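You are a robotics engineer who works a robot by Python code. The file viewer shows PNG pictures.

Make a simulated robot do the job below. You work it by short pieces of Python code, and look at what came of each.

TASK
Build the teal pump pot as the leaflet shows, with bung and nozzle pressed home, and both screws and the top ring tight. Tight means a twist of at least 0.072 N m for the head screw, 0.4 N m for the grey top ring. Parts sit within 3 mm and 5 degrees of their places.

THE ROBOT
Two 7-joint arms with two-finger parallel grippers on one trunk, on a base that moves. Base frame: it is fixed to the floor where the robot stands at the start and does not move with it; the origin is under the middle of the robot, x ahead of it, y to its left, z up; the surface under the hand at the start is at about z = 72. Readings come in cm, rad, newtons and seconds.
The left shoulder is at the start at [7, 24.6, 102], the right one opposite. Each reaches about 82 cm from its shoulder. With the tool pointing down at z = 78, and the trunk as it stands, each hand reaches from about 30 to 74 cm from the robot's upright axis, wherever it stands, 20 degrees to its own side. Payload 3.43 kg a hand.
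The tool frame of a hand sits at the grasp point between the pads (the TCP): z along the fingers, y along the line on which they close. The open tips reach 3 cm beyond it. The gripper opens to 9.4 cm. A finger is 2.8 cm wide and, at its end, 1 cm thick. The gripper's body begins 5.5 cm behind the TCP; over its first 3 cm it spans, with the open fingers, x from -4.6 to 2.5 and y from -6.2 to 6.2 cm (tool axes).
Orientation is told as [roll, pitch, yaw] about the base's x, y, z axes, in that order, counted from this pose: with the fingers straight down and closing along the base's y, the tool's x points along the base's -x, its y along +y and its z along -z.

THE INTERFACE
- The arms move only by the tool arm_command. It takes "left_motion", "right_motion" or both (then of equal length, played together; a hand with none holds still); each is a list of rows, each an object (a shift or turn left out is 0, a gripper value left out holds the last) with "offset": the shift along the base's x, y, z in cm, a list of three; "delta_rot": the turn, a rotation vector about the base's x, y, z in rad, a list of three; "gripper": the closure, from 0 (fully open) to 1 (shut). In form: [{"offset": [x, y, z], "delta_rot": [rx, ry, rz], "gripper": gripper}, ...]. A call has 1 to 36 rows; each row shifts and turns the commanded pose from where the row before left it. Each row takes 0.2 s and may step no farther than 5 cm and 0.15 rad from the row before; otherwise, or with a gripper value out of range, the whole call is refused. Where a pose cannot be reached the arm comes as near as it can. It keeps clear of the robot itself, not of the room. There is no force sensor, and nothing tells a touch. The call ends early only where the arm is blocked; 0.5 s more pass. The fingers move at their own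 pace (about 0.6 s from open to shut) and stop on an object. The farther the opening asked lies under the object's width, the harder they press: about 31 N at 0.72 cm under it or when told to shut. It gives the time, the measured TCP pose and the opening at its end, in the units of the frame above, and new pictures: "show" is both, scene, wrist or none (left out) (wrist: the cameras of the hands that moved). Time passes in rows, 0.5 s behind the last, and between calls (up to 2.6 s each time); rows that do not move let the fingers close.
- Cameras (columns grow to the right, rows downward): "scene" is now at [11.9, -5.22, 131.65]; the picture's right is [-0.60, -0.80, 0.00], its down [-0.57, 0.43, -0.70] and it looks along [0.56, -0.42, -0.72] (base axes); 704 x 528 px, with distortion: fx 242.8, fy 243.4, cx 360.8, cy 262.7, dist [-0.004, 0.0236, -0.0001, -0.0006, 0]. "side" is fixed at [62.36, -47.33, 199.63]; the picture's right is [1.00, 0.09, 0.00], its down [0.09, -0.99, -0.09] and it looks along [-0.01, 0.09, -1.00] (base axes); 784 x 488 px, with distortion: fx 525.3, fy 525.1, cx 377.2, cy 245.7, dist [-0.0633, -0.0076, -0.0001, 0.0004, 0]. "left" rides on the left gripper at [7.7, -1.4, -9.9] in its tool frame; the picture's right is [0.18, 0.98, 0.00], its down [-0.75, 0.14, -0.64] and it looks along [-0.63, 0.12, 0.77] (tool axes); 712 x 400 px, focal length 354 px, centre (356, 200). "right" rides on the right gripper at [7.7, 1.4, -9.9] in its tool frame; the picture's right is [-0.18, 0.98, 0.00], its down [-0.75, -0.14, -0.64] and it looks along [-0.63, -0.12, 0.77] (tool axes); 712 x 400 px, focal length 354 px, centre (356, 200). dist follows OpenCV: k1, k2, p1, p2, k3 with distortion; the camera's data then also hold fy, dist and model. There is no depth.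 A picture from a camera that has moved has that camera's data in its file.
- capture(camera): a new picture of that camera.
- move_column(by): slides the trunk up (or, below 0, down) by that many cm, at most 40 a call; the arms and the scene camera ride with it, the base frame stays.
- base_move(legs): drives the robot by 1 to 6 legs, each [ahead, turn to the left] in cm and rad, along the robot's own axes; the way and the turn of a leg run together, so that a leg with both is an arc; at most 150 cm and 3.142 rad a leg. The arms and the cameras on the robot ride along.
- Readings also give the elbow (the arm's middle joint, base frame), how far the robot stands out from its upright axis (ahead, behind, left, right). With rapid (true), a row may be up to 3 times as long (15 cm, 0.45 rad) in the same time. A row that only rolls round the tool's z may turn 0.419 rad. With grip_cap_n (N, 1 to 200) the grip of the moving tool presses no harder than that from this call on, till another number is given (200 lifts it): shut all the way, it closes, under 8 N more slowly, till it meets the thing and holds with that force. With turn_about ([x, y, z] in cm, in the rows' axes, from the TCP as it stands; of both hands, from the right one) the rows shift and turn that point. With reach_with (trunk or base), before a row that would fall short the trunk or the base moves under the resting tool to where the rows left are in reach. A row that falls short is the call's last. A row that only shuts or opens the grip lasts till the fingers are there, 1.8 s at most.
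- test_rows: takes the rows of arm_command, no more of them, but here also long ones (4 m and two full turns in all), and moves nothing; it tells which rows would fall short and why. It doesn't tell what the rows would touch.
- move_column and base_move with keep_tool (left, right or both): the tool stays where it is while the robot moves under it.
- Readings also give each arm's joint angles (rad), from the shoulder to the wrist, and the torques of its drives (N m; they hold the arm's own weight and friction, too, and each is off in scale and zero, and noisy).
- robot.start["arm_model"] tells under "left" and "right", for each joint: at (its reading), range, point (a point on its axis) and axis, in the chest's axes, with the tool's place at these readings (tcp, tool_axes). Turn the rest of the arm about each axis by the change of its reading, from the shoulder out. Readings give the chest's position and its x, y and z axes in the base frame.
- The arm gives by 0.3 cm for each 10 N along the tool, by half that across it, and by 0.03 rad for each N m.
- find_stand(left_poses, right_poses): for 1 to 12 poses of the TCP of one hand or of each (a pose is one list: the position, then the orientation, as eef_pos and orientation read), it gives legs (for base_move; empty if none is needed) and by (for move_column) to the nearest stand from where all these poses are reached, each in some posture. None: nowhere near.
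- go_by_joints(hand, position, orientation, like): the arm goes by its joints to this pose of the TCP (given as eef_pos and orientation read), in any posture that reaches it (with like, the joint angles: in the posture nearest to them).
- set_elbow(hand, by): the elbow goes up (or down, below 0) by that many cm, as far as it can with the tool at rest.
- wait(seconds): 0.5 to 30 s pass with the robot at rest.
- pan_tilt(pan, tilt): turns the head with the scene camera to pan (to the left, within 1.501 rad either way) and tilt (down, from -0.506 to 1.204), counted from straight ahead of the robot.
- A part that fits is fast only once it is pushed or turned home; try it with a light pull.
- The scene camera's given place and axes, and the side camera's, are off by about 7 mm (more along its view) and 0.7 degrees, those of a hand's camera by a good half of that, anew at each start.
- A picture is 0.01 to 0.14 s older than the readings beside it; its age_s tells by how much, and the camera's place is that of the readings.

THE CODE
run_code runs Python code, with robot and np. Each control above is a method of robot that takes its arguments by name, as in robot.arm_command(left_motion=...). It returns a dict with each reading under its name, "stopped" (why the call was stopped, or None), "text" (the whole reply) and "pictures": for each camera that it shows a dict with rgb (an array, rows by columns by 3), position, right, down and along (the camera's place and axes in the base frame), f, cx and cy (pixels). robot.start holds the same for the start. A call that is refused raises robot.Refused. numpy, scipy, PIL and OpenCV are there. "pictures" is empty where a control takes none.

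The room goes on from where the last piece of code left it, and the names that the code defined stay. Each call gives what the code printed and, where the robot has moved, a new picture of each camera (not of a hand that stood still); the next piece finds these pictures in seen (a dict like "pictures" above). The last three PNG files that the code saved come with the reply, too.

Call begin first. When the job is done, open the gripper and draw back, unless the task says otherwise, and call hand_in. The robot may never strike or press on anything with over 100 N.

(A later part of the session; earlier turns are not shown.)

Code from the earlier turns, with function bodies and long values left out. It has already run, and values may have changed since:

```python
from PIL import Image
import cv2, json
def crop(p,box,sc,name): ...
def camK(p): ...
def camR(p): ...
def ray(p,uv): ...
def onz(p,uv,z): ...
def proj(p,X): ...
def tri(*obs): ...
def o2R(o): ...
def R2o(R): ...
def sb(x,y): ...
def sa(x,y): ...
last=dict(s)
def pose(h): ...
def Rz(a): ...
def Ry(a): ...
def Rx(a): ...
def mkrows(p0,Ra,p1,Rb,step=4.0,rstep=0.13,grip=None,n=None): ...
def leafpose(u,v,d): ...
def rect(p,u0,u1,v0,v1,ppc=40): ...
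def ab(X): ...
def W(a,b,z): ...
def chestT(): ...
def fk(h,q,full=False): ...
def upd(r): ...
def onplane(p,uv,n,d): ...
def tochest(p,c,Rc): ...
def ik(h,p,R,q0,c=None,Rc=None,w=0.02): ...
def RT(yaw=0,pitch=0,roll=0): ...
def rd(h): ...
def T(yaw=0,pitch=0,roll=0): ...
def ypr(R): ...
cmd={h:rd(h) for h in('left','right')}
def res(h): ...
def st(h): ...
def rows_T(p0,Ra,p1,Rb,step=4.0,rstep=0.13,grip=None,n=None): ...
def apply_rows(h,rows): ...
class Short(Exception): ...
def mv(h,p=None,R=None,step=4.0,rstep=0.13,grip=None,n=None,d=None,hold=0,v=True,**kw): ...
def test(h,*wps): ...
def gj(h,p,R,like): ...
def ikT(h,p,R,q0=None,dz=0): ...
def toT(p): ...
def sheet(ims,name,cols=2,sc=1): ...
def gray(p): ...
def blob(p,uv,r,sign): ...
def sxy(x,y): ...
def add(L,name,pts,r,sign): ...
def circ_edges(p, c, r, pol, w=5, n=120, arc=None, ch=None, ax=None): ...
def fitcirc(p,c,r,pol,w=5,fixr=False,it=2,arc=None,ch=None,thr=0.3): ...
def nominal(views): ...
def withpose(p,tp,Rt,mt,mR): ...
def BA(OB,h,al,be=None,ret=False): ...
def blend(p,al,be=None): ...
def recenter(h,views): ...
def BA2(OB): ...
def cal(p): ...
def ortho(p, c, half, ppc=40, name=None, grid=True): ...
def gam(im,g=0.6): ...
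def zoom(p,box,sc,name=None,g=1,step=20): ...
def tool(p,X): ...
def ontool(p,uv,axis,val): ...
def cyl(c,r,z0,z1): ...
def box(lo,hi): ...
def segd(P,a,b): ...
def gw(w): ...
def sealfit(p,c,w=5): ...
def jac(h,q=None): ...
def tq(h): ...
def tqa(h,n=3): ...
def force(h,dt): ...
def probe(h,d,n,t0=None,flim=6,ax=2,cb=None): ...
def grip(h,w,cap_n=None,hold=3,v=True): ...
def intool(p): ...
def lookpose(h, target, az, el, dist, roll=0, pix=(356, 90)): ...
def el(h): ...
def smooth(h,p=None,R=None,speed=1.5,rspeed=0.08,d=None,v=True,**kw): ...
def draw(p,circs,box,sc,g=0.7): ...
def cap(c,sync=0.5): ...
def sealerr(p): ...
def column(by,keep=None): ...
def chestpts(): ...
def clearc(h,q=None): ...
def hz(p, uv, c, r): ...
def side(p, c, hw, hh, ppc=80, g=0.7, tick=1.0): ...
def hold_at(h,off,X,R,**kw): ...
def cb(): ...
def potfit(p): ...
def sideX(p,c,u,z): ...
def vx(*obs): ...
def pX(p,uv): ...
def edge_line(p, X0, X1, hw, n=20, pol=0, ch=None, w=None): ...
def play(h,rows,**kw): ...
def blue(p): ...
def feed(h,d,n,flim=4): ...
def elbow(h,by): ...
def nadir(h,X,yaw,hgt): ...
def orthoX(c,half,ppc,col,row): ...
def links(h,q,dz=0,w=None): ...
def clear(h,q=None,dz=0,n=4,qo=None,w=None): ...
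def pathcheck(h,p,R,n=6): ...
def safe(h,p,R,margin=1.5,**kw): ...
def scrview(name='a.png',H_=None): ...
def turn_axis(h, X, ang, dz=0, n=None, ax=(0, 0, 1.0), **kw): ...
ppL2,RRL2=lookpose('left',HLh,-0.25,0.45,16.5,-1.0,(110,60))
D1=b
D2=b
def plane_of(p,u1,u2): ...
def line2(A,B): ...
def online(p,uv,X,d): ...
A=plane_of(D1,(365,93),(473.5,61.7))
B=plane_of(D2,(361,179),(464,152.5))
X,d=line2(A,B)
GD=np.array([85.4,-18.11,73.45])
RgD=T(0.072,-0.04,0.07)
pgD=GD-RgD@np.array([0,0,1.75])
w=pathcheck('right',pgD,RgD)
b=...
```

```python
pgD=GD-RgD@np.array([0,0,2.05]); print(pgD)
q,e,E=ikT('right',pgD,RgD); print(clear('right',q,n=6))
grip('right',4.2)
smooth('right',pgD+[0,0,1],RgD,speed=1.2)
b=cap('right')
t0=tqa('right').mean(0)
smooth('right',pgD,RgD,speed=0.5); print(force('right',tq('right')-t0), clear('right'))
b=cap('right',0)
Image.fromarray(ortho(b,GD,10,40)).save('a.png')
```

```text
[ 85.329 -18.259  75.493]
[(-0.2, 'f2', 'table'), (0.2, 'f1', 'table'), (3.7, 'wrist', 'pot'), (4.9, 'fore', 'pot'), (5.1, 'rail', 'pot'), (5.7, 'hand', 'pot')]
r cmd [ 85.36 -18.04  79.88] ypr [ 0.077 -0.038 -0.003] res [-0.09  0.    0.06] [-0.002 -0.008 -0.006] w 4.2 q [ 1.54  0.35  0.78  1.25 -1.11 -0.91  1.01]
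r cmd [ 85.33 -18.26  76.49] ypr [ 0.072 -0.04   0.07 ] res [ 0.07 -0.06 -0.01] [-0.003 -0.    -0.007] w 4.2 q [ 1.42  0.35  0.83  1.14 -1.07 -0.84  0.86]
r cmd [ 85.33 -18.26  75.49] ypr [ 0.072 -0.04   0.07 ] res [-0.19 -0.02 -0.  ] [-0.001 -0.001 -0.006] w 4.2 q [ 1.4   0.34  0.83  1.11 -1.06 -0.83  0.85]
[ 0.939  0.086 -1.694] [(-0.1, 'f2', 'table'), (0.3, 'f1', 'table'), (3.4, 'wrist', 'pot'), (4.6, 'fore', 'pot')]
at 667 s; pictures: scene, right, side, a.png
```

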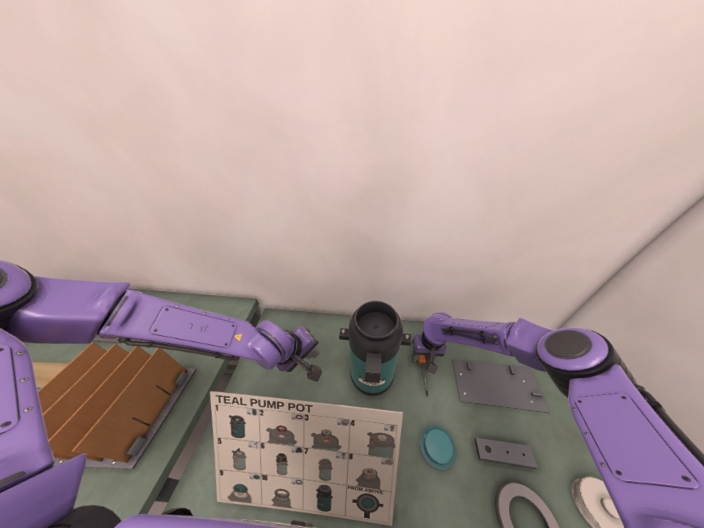

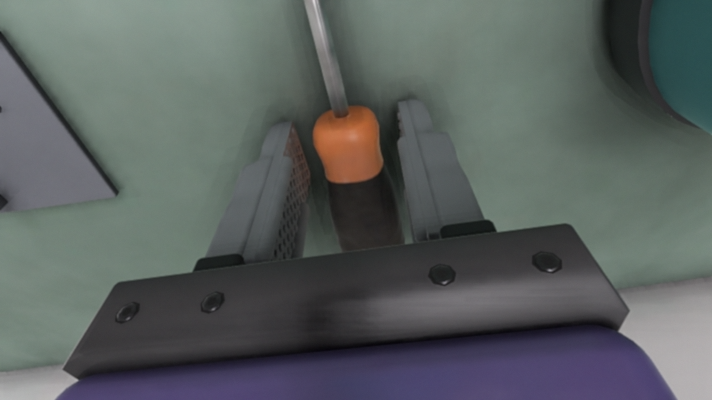

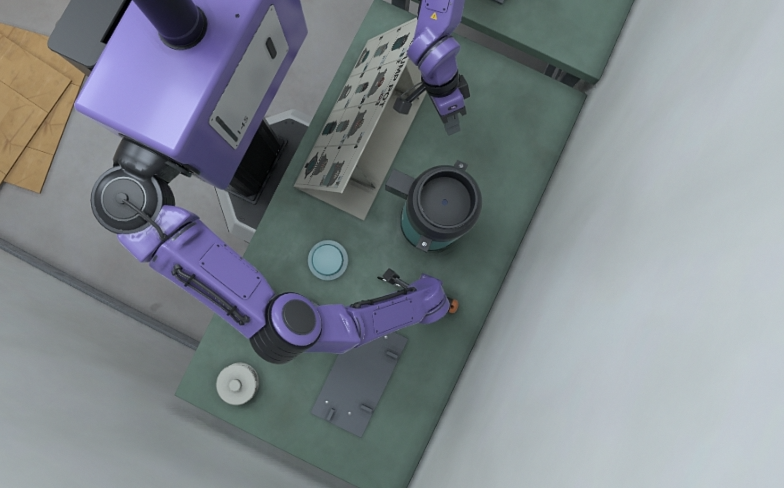

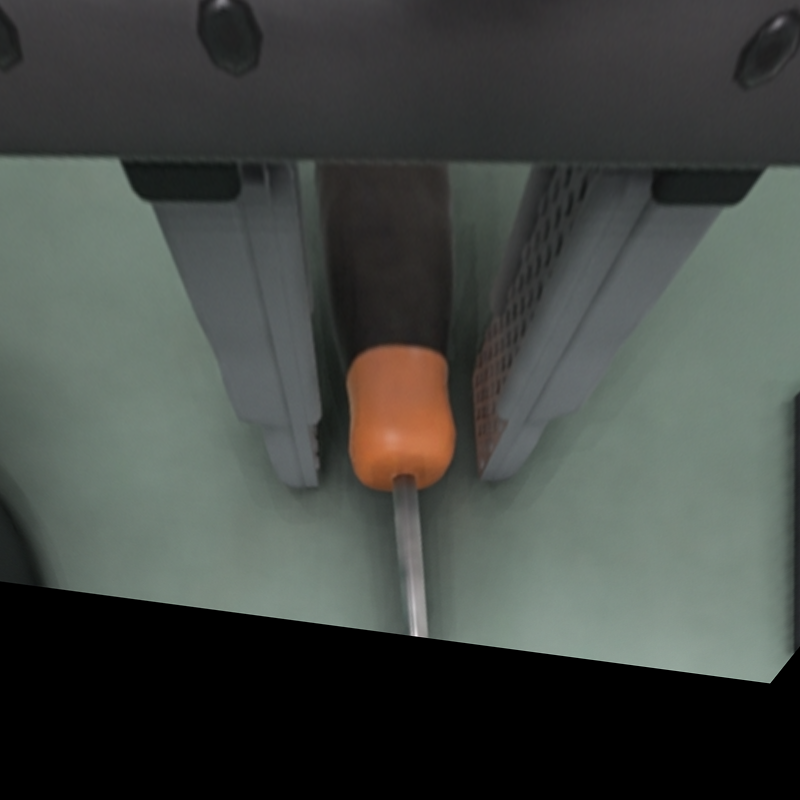

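```python
mv('right',d=[0.25,0,0],hold=1)
grip('right',0,cap_n=35,hold=8)
PDRV=(cmd['right'][0].copy(),cmd['right'][1].copy())
b0=cap('right',0)
smooth('right',d=[0,-0.1,2],speed=0.7)
b=cap('right')
sheet([zoom(b0,(260,0,440,250),3),zoom(b,(260,0,440,250),3)],'a.png',2)
```

```text
r cmd [ 85.58 -18.26  75.49] ypr [ 0.072 -0.04   0.07 ] res [-0.08  0.11  0.01] [-0.001 -0.001 -0.006] w 4.2 q [ 1.39  0.33  0.83  1.09 -1.06 -0.84  0.84]
r cmd [ 85.58 -18.26  75.49] ypr [ 0.072 -0.04   0.07 ] res [-0.06  0.1  -0.  ] [-0.002 -0.001 -0.004] w 2.72 q [ 1.39  0.33  0.83  1.09 -1.05 -0.84  0.83]
r cmd [ 85.58 -18.36  77.49] ypr [ 0.072 -0.04   0.07 ] res [-0.08 -0.09 -0.05] [-0.002 -0.001 -0.004] w 2.72 q [ 1.45  0.36  0.82  1.16 -1.05 -0.85  0.86]
at 671 s; pictures: scene, right, side, a.png
```

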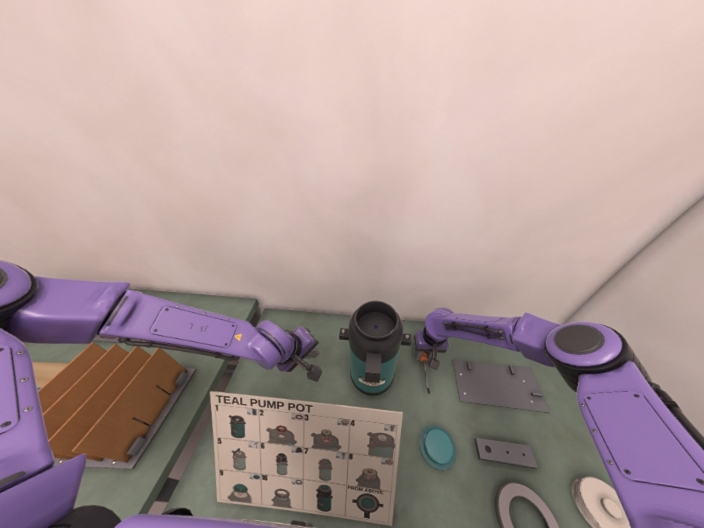

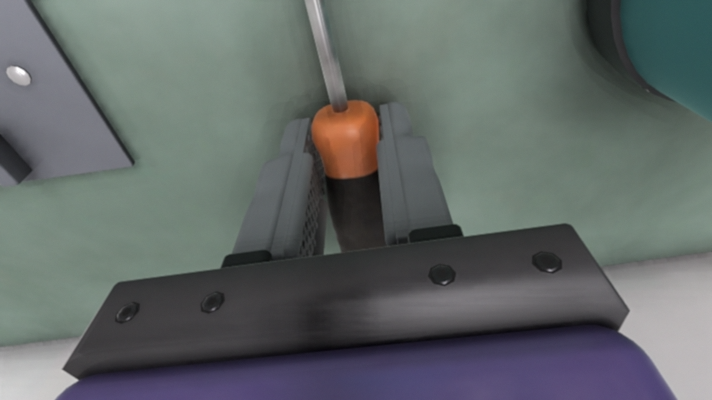

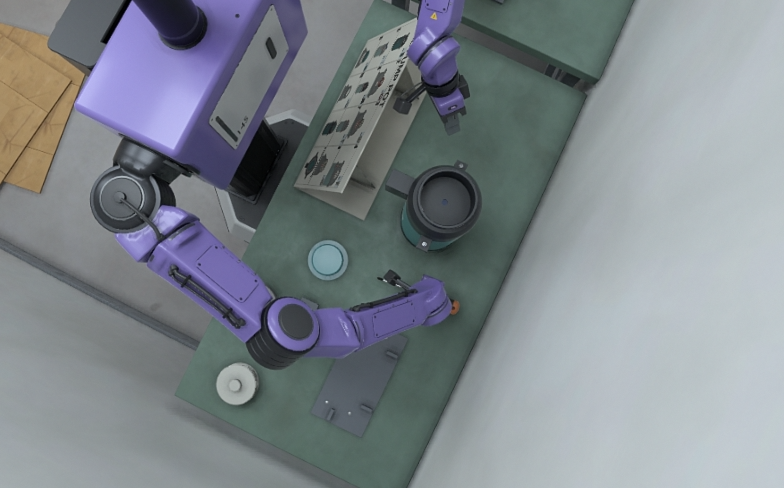

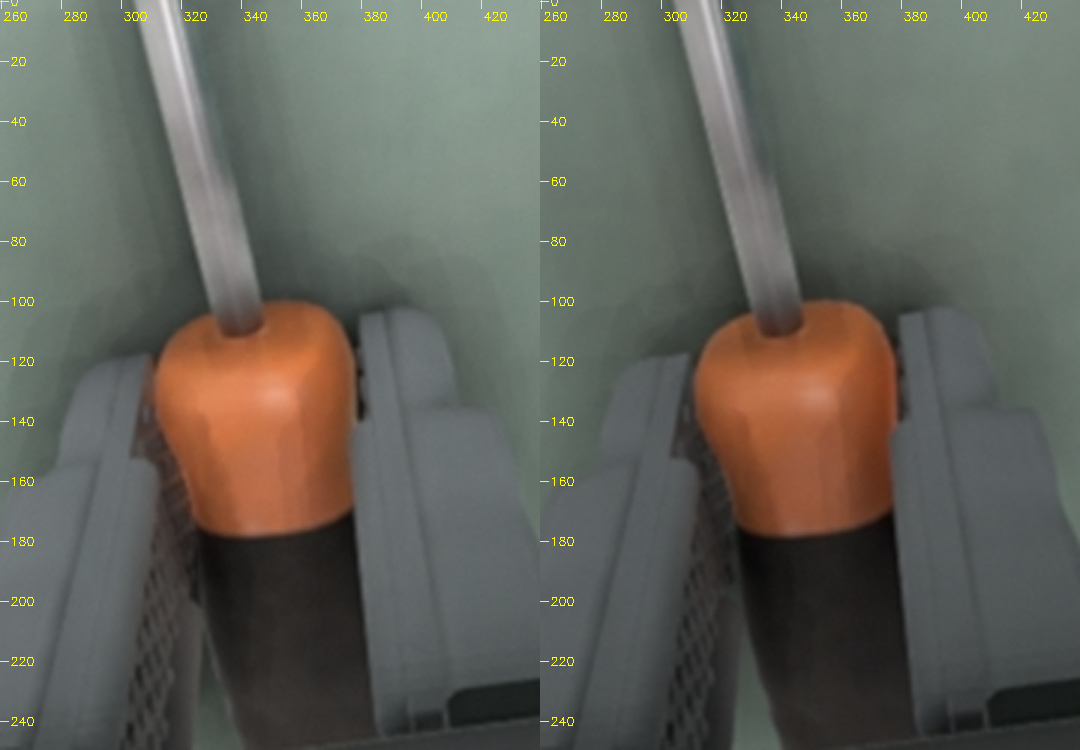

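```python
smooth('right',d=[-1,-6,6],speed=2.5)
safe('right',(78,-28,98),T(0.9,-0.2))
RhR=T(1.5708,-0.785); RhL=T(0,0,-0.785)
phR=np.array([68,-11,108.])
dd=RhR[:,0]; Xax=phR+RhR@[0,0,2.05]; butt=Xax-8.5*dd; phL=butt+3.3*dd; print(dd,RhL[:,2],phL)
safe('left',(75,19,104),RRL2)
safe('left',(71,16,114),T(0.3,-0.1,-0.6))
print(test('right',(phR,RhR))); print(test('left',(phL-10*dd,RhL),(phL,RhL)))
qr,e,E=ikT('right',phR,RhR); ql,e2,E=ikT('left',phL,RhL); print(np.round(qr,2),np.round(ql,2),e,e2)
print(clear('right',qr,qo=ql,n=6),clear('left',ql,qo=qr,n=6))
```

```text
r cmd [ 84.56 -24.38  83.45] ypr [ 0.07  -0.04   0.069] res [-0.21  0.14  0.02] [-0.001 -0.001 -0.002] w 2.72 q [ 1.65  0.58  0.78  1.42 -1.07 -0.9   0.86]
r cmd [ 78. -28.  98.] ypr [ 0.9 -0.2 -0. ] res [0.04 0.25 0.06] [0.004 0.003 0.006] w 2.72 q [ 2.02  1.1   0.83  1.98 -1.17 -1.16  0.19]
   path ((8.2, 'rail', 'pot'), 0.17, 0.0) now [(13.2, 'upper', 'rwall'), (13.9, 'f1', 'pot')] [ 51.6 -50.8 129.2]
[ 0.    -0.707 -0.707] [ 0.    -0.707 -0.707] [ 68.     -5.873 110.225]
l cmd [ 75.  19. 104.] ypr [ 0.831 -0.131 -0.47 ] res [-0.12  0.01 -0.03] [-0.002 -0.001 -0.006] w 0.0 q [ 2.62  0.87  0.32  2.35 -1.59 -0.64  2.28]
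   path ((5.6, 'rail', 'leaf'), 0.17, 0.0) now [(10.1, 'f2', 'pot'), (10.6, 'f1', 'pot')] [ 49.9  44.9 139.6]
l cmd [ 71.  16. 114.] ypr [ 0.3 -0.1 -0.6] res [-0.2  -0.01  0.05] [-0.    -0.003 -0.004] w 0.0 q [ 2.74  1.28  0.53  2.37 -0.87 -1.02  1.39]
   path ((10.7, 'f2', 'pot'), 0.17, 0.0) now [(13.3, 'f2', 'pot'), (13.7, 'f1', 'pot')] [ 43.6  50.4 132.6]
every row is in reach
every row is in reach
[ 1.89  1.2   1.13  2.31 -0.84 -0.86 -0.53] [ 2.13  0.6   1.01  2.18 -0.85 -0.45  1.25] 4.046728104268333e-05 2.388499459262659e-05
[(0.7, 'f1', 'o_f2'), (0.7, 'f2', 'o_f2'), (0.8, 'f1', 'o_f1'), (0.8, 'f2', 'o_f1'), (5.7, 'rail', 'o_f2'), (5.7, 'f2', 'pot')] [(0.7, 'f2', 'o_f1'), (0.7, 'f2', 'o_f2'), (0.8, 'f1', 'o_f1'), (0.8, 'f1', 'o_f2'), (5.7, 'f2', 'o_rail'), (5.8, 'f2', 'o_conn')]
at 677 s; pictures: scene, right, left, side
```

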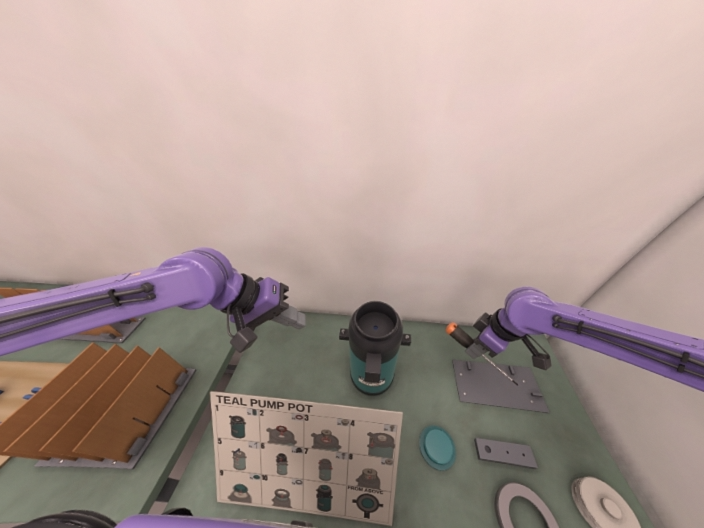

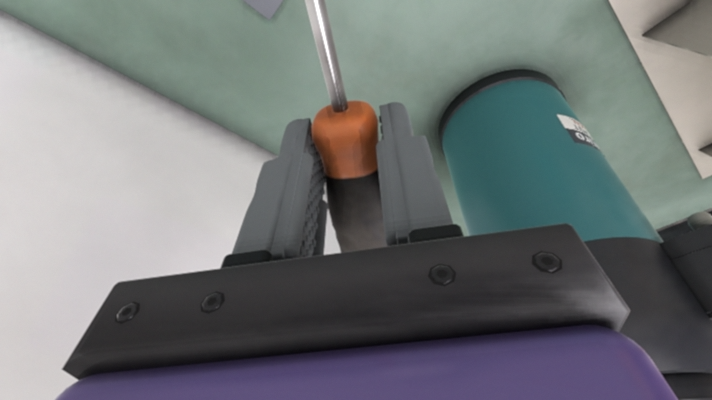

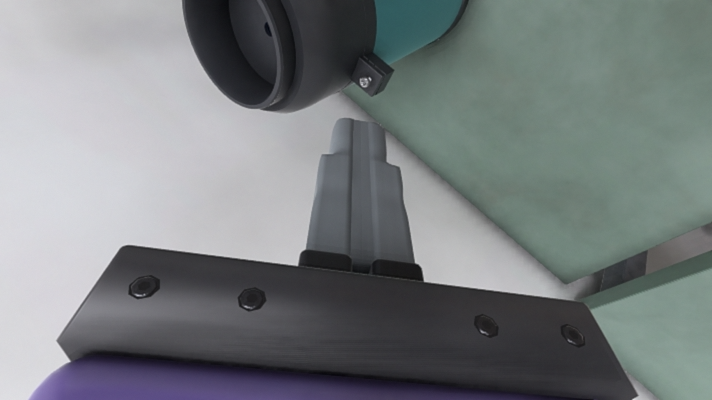

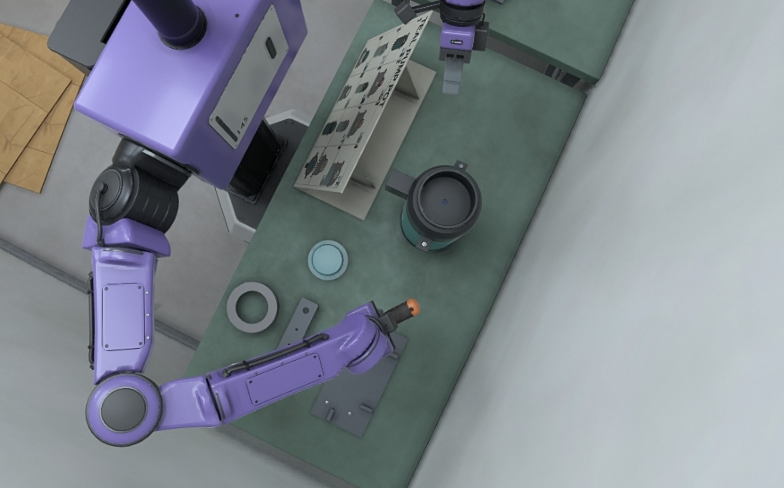

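```python
safe('right',(72,-22,107),T(1.45,-0.6))
safe('right',phR,RhR)
grip('left',5.5,cap_n=200)
safe('left',phL-11*dd,RhL)
a=cap('left'); b=cap('right'); HA=[a]; HB=b
Xax=b['tp']+b['tR']@[0,0,2.05]; dd=b['tR'][:,0]
im=gam(a['rgb'],.8).copy(); im=cv2.resize(im,None,fx=2,fy=2,interpolation=cv2.INTER_CUBIC)
for s in [-8.5,-6,-3,0,2,6,10.5,12]:
    u=proj(a,Xax+s*dd); cv2.circle(im,(int(2*u[0]+.5),int(2*u[1]+.5)),2,(0,255,0),-1)
Image.fromarray(im).save('a.png')
```

```text
r cmd [ 72. -22. 107.] ypr [ 1.45 -0.6  -0.  ] res [-0.03  0.05 -0.02] [ 0.001 -0.002 -0.001] w 2.71 q [ 2.09  1.37  0.96  2.2  -0.8  -1.15 -0.5 ]
   path ((10.1, 'upper', 'rwall'), 1.0, 0.0) now [(10.2, 'upper', 'rwall'), (11.4, 'fore', 'rwall')] [ 44.8 -53.8 126.9]
r cmd [ 68. -11. 108.] ypr [ 1.571 -0.785  0.   ] res [-0.23 -0.09  0.  ] [ 0.006 -0.    -0.001] w 2.71 q [ 1.96  1.2   1.06  2.32 -0.82 -0.83 -0.56]
   path ((5.7, 'f2', 'pot'), 1.0, 0.0) now [(6.0, 'f2', 'pot'), (8.3, 'f1', 'pot')] [ 49.7 -51.9 128.5]
l cmd [ 71.  16. 114.] ypr [ 0.3 -0.1 -0.6] res [-0.26 -0.04 -0.07] [-0.     0.001 -0.004] w 5.49 q [ 2.74  1.28  0.53  2.37 -0.88 -1.01  1.39]
l cmd [ 68.     1.91 118.  ] ypr [-0.     0.    -0.785] res [-0.22 -0.14 -0.06] [ 0.    -0.003  0.   ] w 5.49 q [ 2.4   0.89  0.96  2.26 -0.47 -0.75  1.08]
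   path ((9.5, 'f2', 'o_conn'), 1.0, 0.0) now [(9.4, 'f2', 'o_conn'), (10.6, 'f1', 'pot')] [ 52.   44.1 137.9]
at 683 s; pictures: scene, right, left, side, a.png
```

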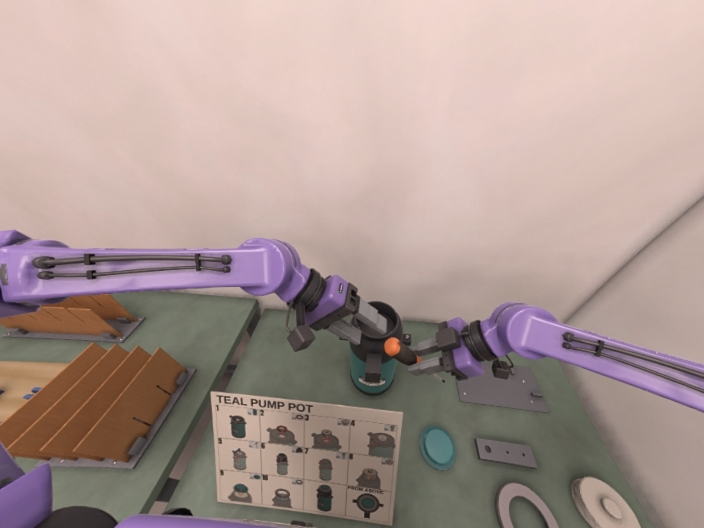

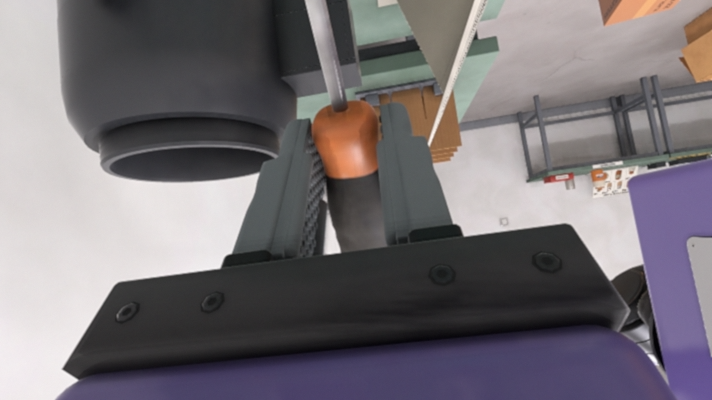

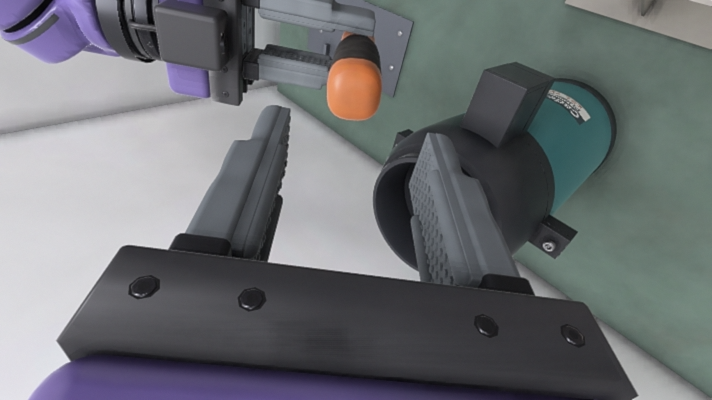

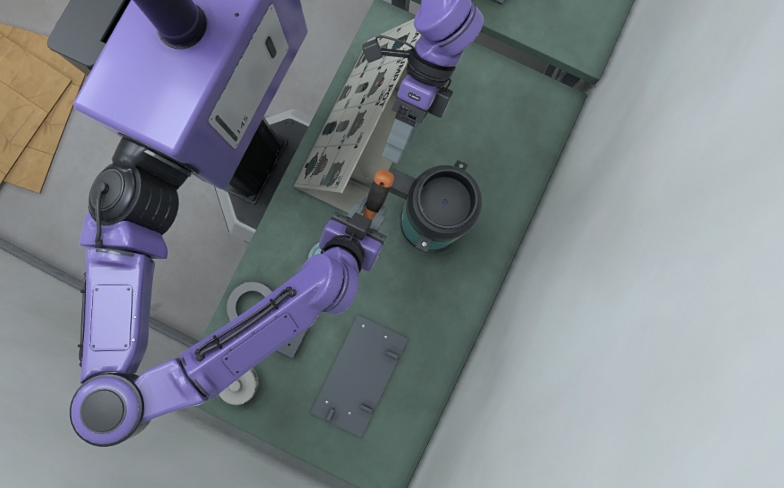

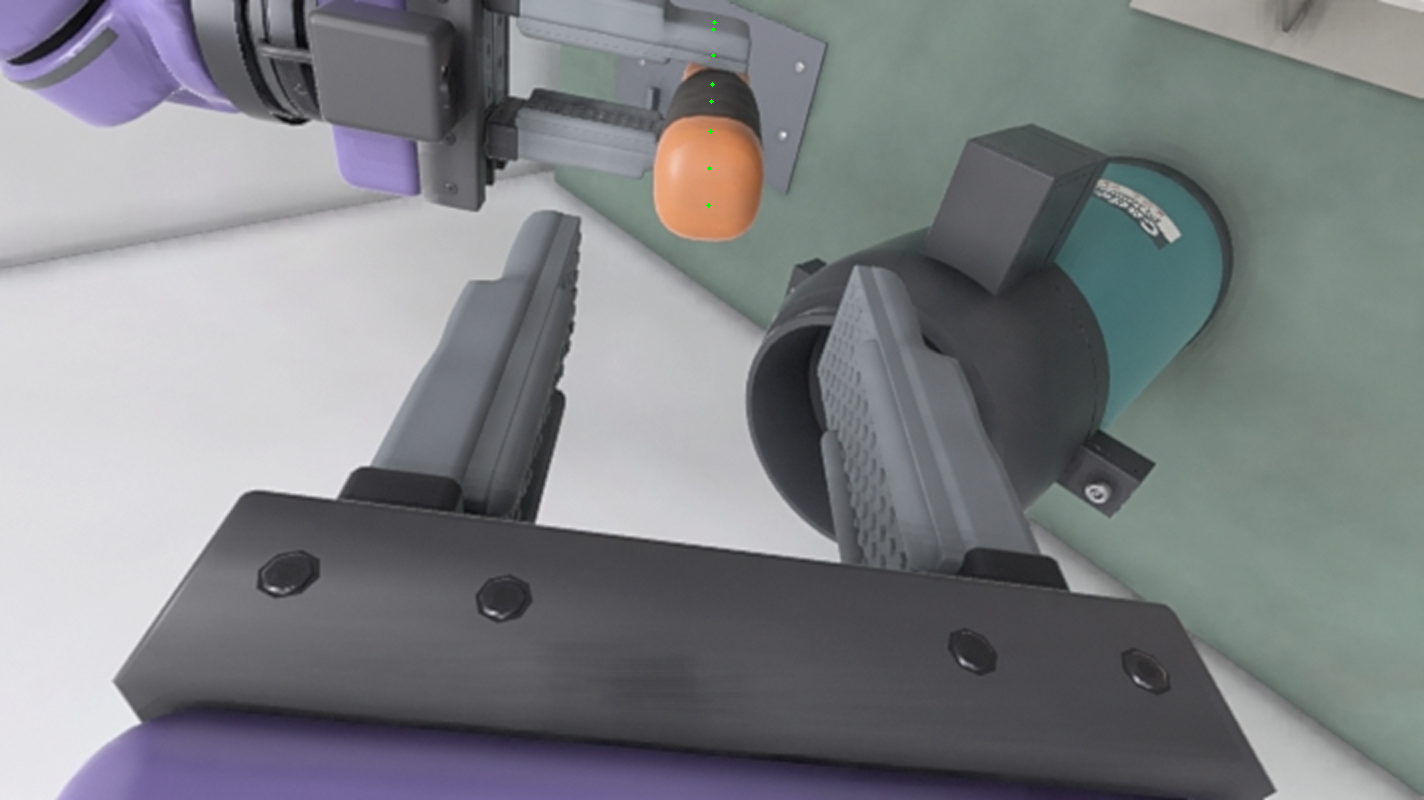

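```python
def axisdots(p,X,d,ss,box,sc,g=.8):
    im=zoom(p,box,sc,g=g)
    for s in ss:
        u=proj(p,X+s*d); cv2.circle(im,(int(round((u[0]-box[0]+.5)*sc-.5)),int(round((u[1]-box[1]+.5)*sc-.5))),2,(0,255,0),-1)
    return im
i1=axisdots(b,Xax,dd,np.arange(-8,8,.5),(280,0,420,250),4)
RhL=np.stack([b['tR'][:,1]*np.sign(-b['tR'][0,1]),np.zeros(3),dd],1); RhL[:,1]=np.cross(RhL[:,2],RhL[:,0]); print(ypr(RhL))
phL=Xax-8.5*dd+3.2*dd
smooth('left',phL-5*dd,RhL,speed=1.5)
a=cap('left')
i2=axisdots(a,Xax,dd,np.arange(-8.5,12.1,1),(280,0,420,250),4)
sheet([i1,i2],'a.png',2)
print(tool(a,Xax-8.5*dd),tool(a,Xax+12*dd))
```

```text
[-0.002 -0.001 -0.783]
l cmd [ 67.82  -2.37 113.82] ypr [-0.002 -0.001 -0.783] res [ 0.01  0.07 -0.01] [0.001 0.    0.001] w 5.49 q [ 2.3   0.72  0.95  2.24 -0.59 -0.55  1.08]
[ 0.047 -0.078  1.83 ] [ 0.062 -0.084 22.33 ]
at 685 s; pictures: scene, left, side, a.png
```

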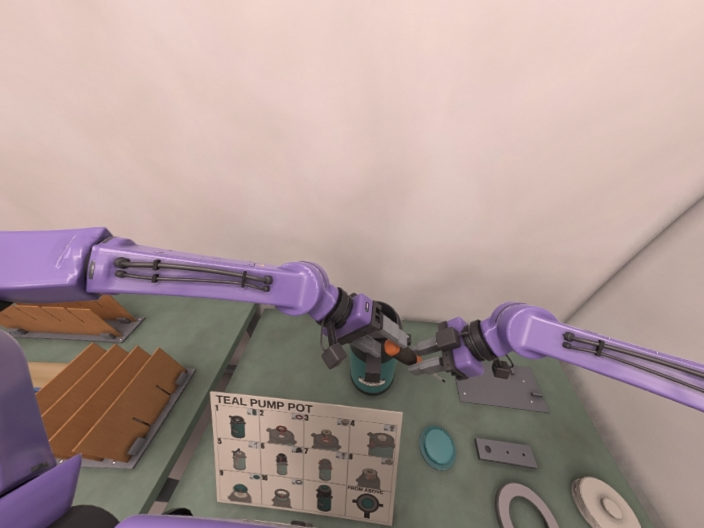

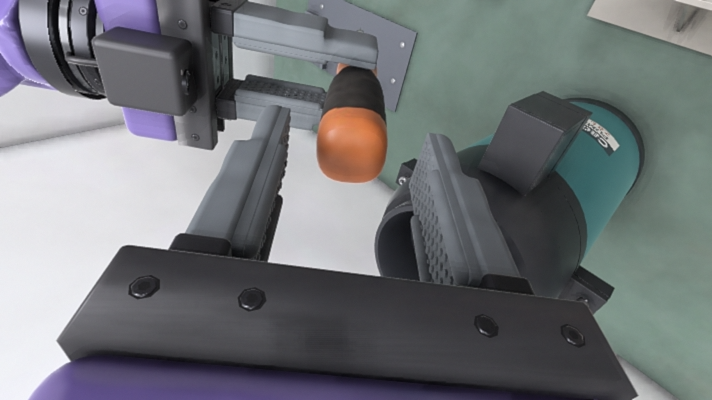

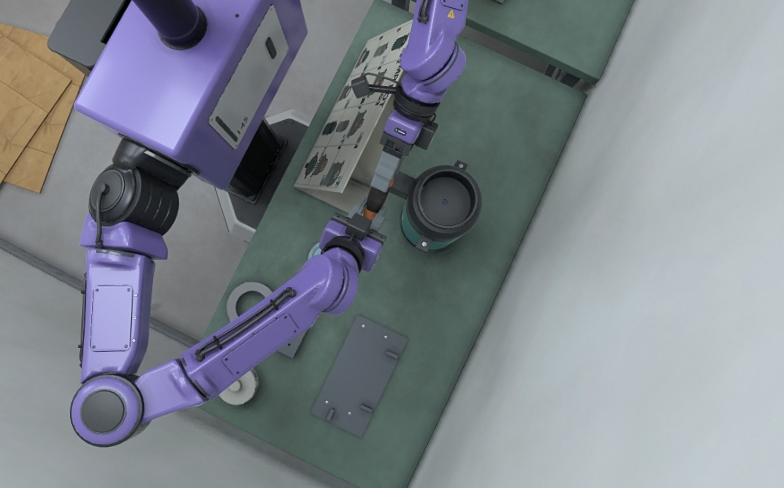

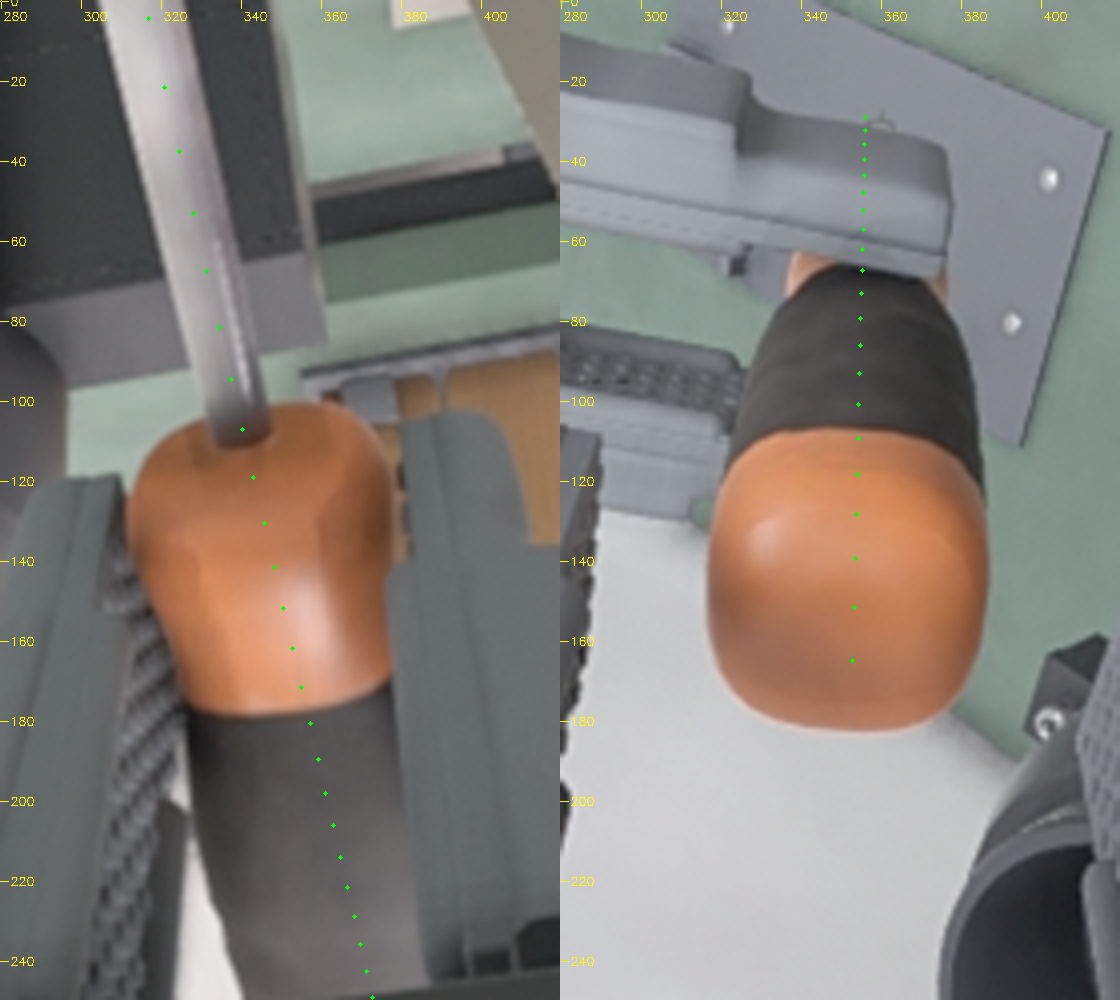

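```python
Rl=cmd['left'][1]
smooth('left',d=Rl@[0.02,-0.1,5.0],speed=1.0)
grip('left',4.0)
a=cap('left')
print(tool(a,Xax-8.5*dd),tool(a,Xax+12*dd))
i2=axisdots(a,a['tp'],a['tR'][:,2],np.arange(-4,18,1),(250,0,460,280),4)
Image.fromarray(i2).save('a.png')
```

```text
l cmd [ 67.83  -5.92 110.33] ypr [-0.001 -0.001 -0.782] res [-0.15 -0.13 -0.19] [-0.003  0.002  0.002] w 5.49 q [ 2.24  0.54  0.92  2.18 -0.66 -0.37  1.08]
l cmd [ 67.83  -5.92 110.33] ypr [-0.001 -0.001 -0.782] res [-0.12 -0.15 -0.21] [-0.003  0.002  0.002] w 3.98 q [ 2.23  0.54  0.92  2.18 -0.66 -0.37  1.08]
[-0.056  0.053 -3.315] [-0.04   0.075 17.185]
at 688 s; pictures: scene, left, side, a.png
```

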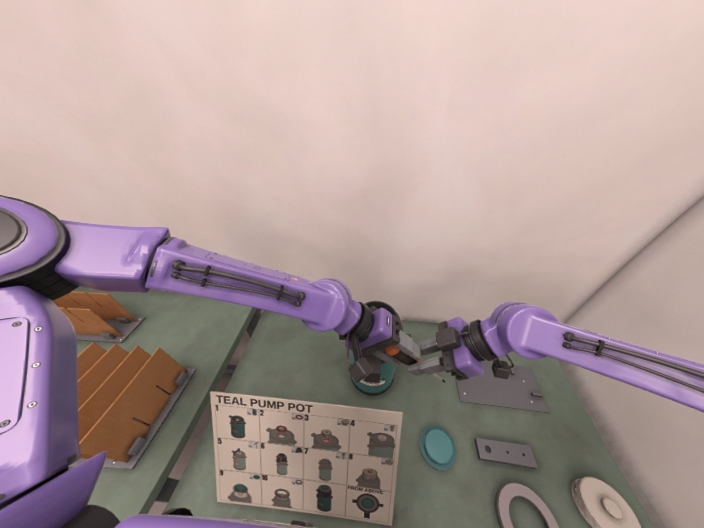

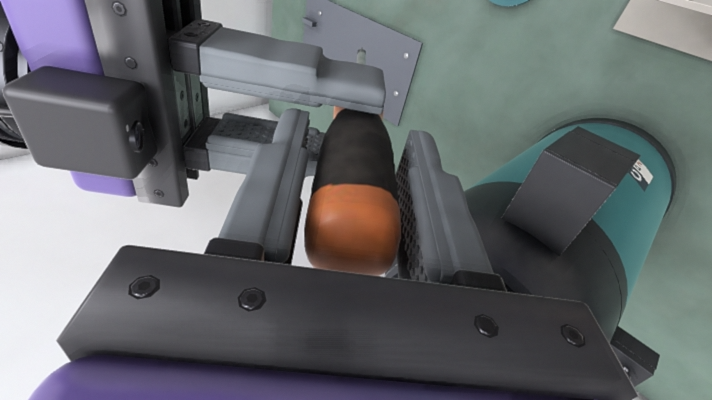

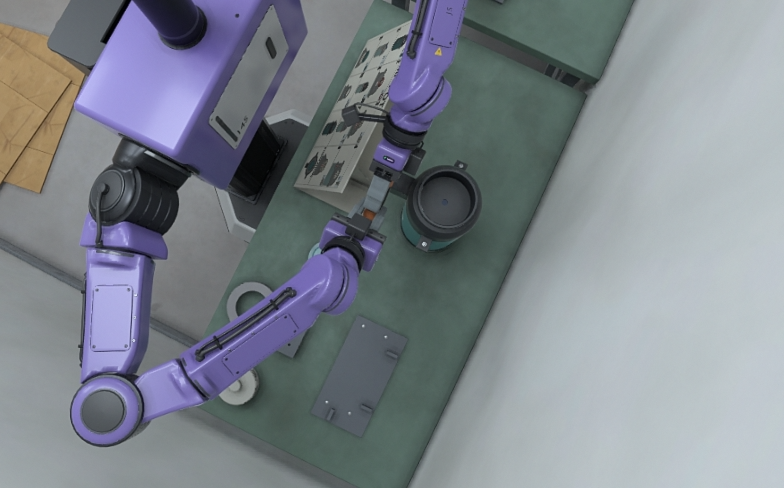

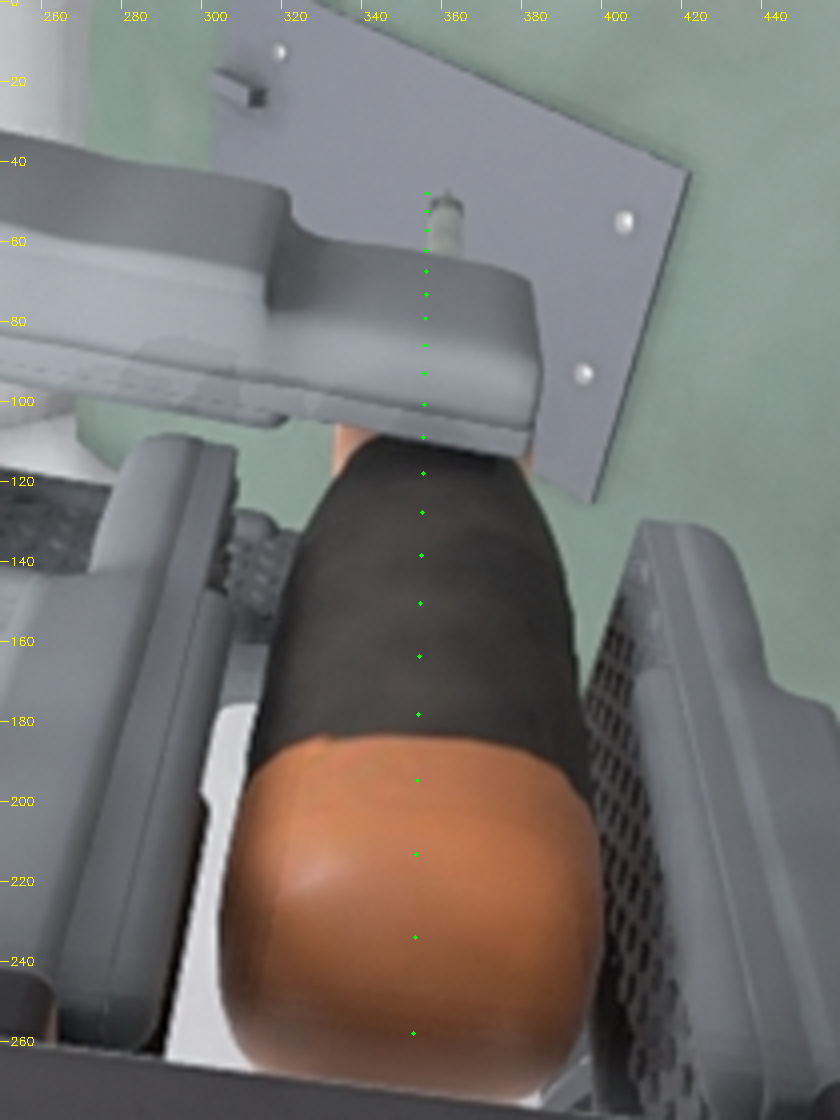

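```python
p0,Rl=cmd['left']
mv('left',p0+Rl@[0,0.01,0],Rl@Rx(-0.018),hold=1)
grip('left',0,cap_n=200,hold=5)
if 2.7<last['left_grip_width']<3.6:
    grip('right',5.0,hold=4)
    a=cap('left',0)
    smooth('right',d=-cmd['right'][1][:,2]*6,speed=1.5)
    a2=cap('left'); b=cap('right')
    sheet([axisdots(x,x['tp'],x['tR'][:,2],np.arange(-4,18,1),(280,0,430,280),4) for x in (a,a2)],'a.png',2)
```

```text
l cmd [ 67.79  -5.97 110.27] ypr [-0.    -0.001 -0.765] res [-0.07 -0.05 -0.13] [-0.001 -0.    -0.001] w 3.98 q [ 2.24  0.52  0.92  2.18 -0.65 -0.39  1.09]
l cmd [ 67.79  -5.97 110.27] ypr [-0.    -0.001 -0.765] res [-0.09 -0.03 -0.13] [0.001 0.009 0.01 ] w 3.05 q [ 2.25  0.52  0.92  2.18 -0.65 -0.38  1.1 ]
r cmd [ 67.89 -11.05 107.98] ypr [ 1.571 -0.787 -0.001] res [-0.09 -0.08  0.01] [0.004 0.003 0.005] w 5.0 q [ 1.96  1.2   1.06  2.32 -0.81 -0.84 -0.56]
r cmd [ 67.88 -15.3  112.22] ypr [ 1.571 -0.787 -0.001] res [-0.02  0.05 -0.06] [0.004 0.002 0.004] w 5.0 q [ 2.07  1.36  1.09  2.32 -0.64 -1.07 -0.56]
at 693 s; pictures: scene, right, left, side, a.png
```

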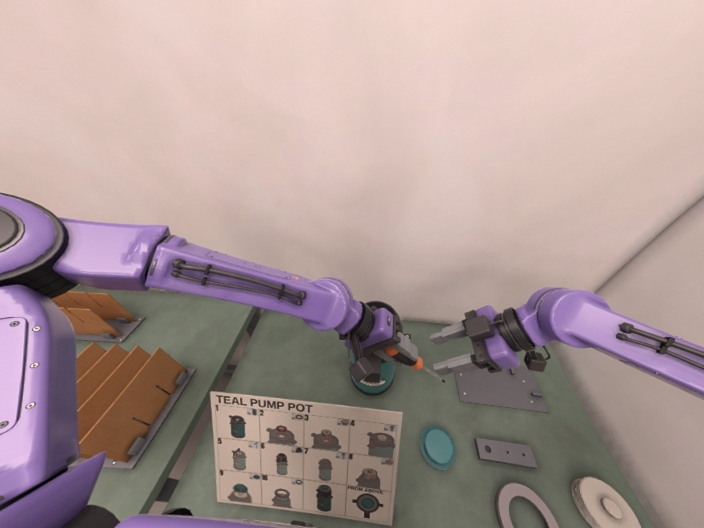

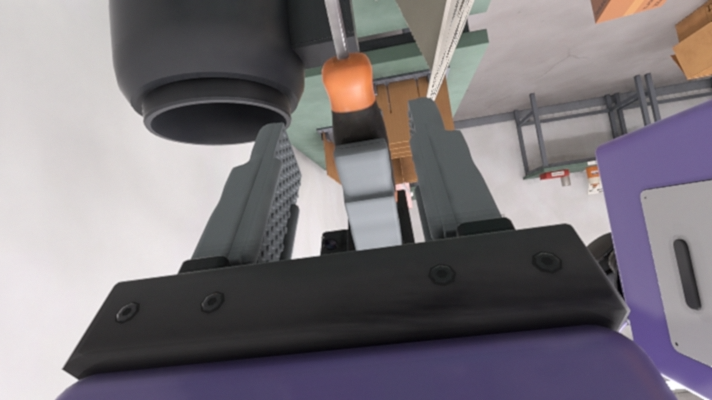

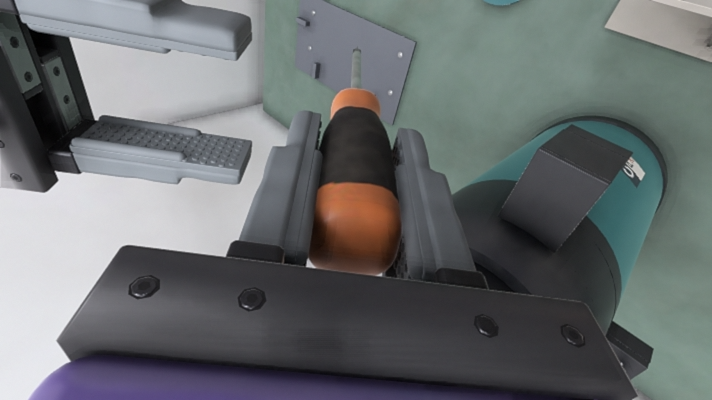

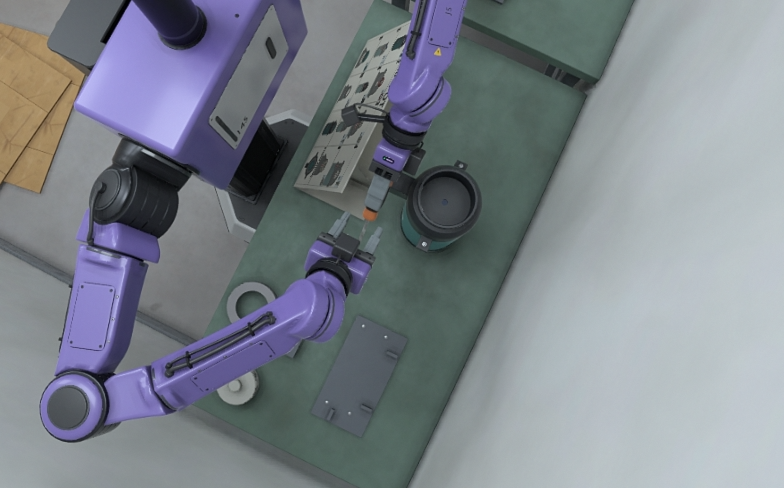

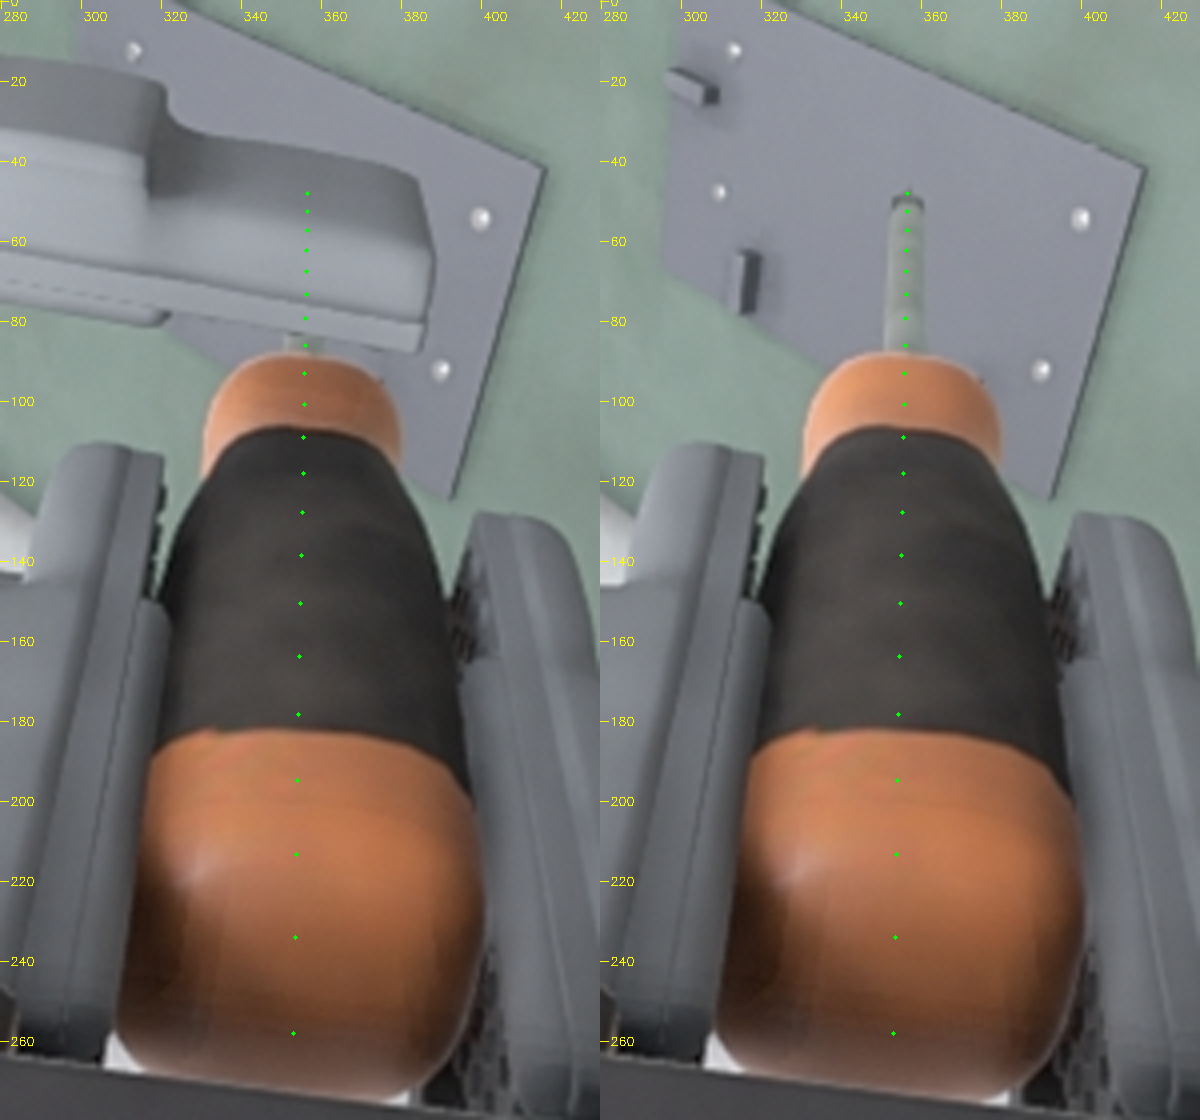

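```python
smooth('right',(70,-27,110),speed=3)
grip('right',0,cap_n=200)
SR=np.array([79.275,-9.826,96.67]); SL=np.array([79.175,7.524,96.67])
qs={}
for yaw in [2.0,0.5,-1,-2.6]:
    ql,e,E=ikT('left',SR+[0,0,17.2],T(yaw),[2.3,-0.2,0.8,1.3,-0.1,-1.3,0.2+yaw]); print(yaw,np.round(ql,2),e); qs[yaw]=ql
lo,hi=np.array(robot.start['arm_model']['right']['range']).T
out=[]
for az in [0.2,0.5,0.8,1.1]:
  for el_ in [0.2,0.35]:
    for dist in [11,13]:
      for roll in [-0.5,0,0.5,1.0]:
        for pix in [(560,80),(600,150),(150,80)]:
          p,R=lookpose('right',SR,az,el_,dist,roll,pix)
          q,e,E=ikT('right',p,R)
          if e>0.05: continue
          c=clear('right',q,qo=qs[0.5],n=1)[0]; m=min((q-lo).min(),(hi-q).min())
          L=links('right',q); dv=min(segd(np.linspace(SR,SR+[0,0,15],15),a_,b_)-r_ for a_,b_,r_ in L.values())
          if c[0]>3 and m>0.15 and dv>3.5: out.append((az,el_,dist,roll,pix,c,round(float(dv),1),round(float(m),2),np.round(p,1),np.round(ypr(R),2),np.round(q,2)))
for o in out: print(o)
```

```text
r cmd [ 70. -27. 110.] ypr [ 1.571 -0.789  0.001] res [0.03 0.01 0.03] [0.002 0.001 0.002] w 5.0 q [ 2.07  1.59  1.04  2.12 -0.47 -1.41 -0.79]
r cmd [ 70. -27. 110.] ypr [ 1.571 -0.789  0.001] res [0.05 0.05 0.01] [0.002 0.001 0.002] w 0.0 q [ 2.07  1.59  1.04  2.12 -0.47 -1.4  -0.79]
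2.0 [ 2.54 -0.38  0.54  1.32  0.36 -1.29  2.98] 1.2128547597206805
0.5 [ 2.47 -0.35  0.62  1.26  0.23 -1.36  1.64] 2.962085864420733e-05
-1 [ 2.47 -0.35  0.62  1.26  0.23 -1.36  0.14] 2.9592459779444325e-05
-2.6 [ 2.47 -0.35  0.62  1.26  0.23 -1.36 -1.46] 2.959340024084027e-05
(0.2, 0.2, 13, 0.5, (560, 80), (3.6, 'cam', 'leaf'), 3.7, 0.27, array([ 78.4, -17.2,  95.9]), array([-0.64, -0.65,  0.45]), array([ 2.04,  0.58,  0.59,  2.24,  0.15,  1.16, -0.81]))
(0.5, 0.2, 13, 0.5, (560, 80), (3.9, 'f1', 'pot'), 3.7, 0.34, array([ 80.6, -17.1,  95.9]), array([-0.34, -0.65,  0.45]), array([ 2.06,  0.7 ,  0.54,  2.17,  0.13,  0.78, -0.94]))
(0.8, 0.2, 13, 0.5, (560, 80), (3.7, 'f1', 'pot'), 3.7, 0.47, array([ 82.7, -16.4,  95.9]), array([-0.04, -0.65,  0.45]), array([ 2.11,  0.65,  0.45,  2.05,  0.04,  0.37, -0.82]))
(0.8, 0.35, 13, 1.0, (600, 150), (3.1, 'f1', 'pot'), 4.0, 0.71, array([ 78.9, -15.8,  91.4]), array([-0.17,  0.01,  0.56]), array([ 2.02,  0.56,  0.44,  1.81, -0.16, -0.39,  0.24]))
(1.1, 0.2, 13, 0.5, (560, 80), (3.8, 'f1', 'pot'), 3.7, 0.64, array([ 84.5, -15.1,  95.9]), array([ 0.26, -0.65,  0.45]), array([ 2.04,  0.66,  0.52,  1.87, -0.27, -0.02, -0.56]))
at 696 s; pictures: scene, right, side
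```

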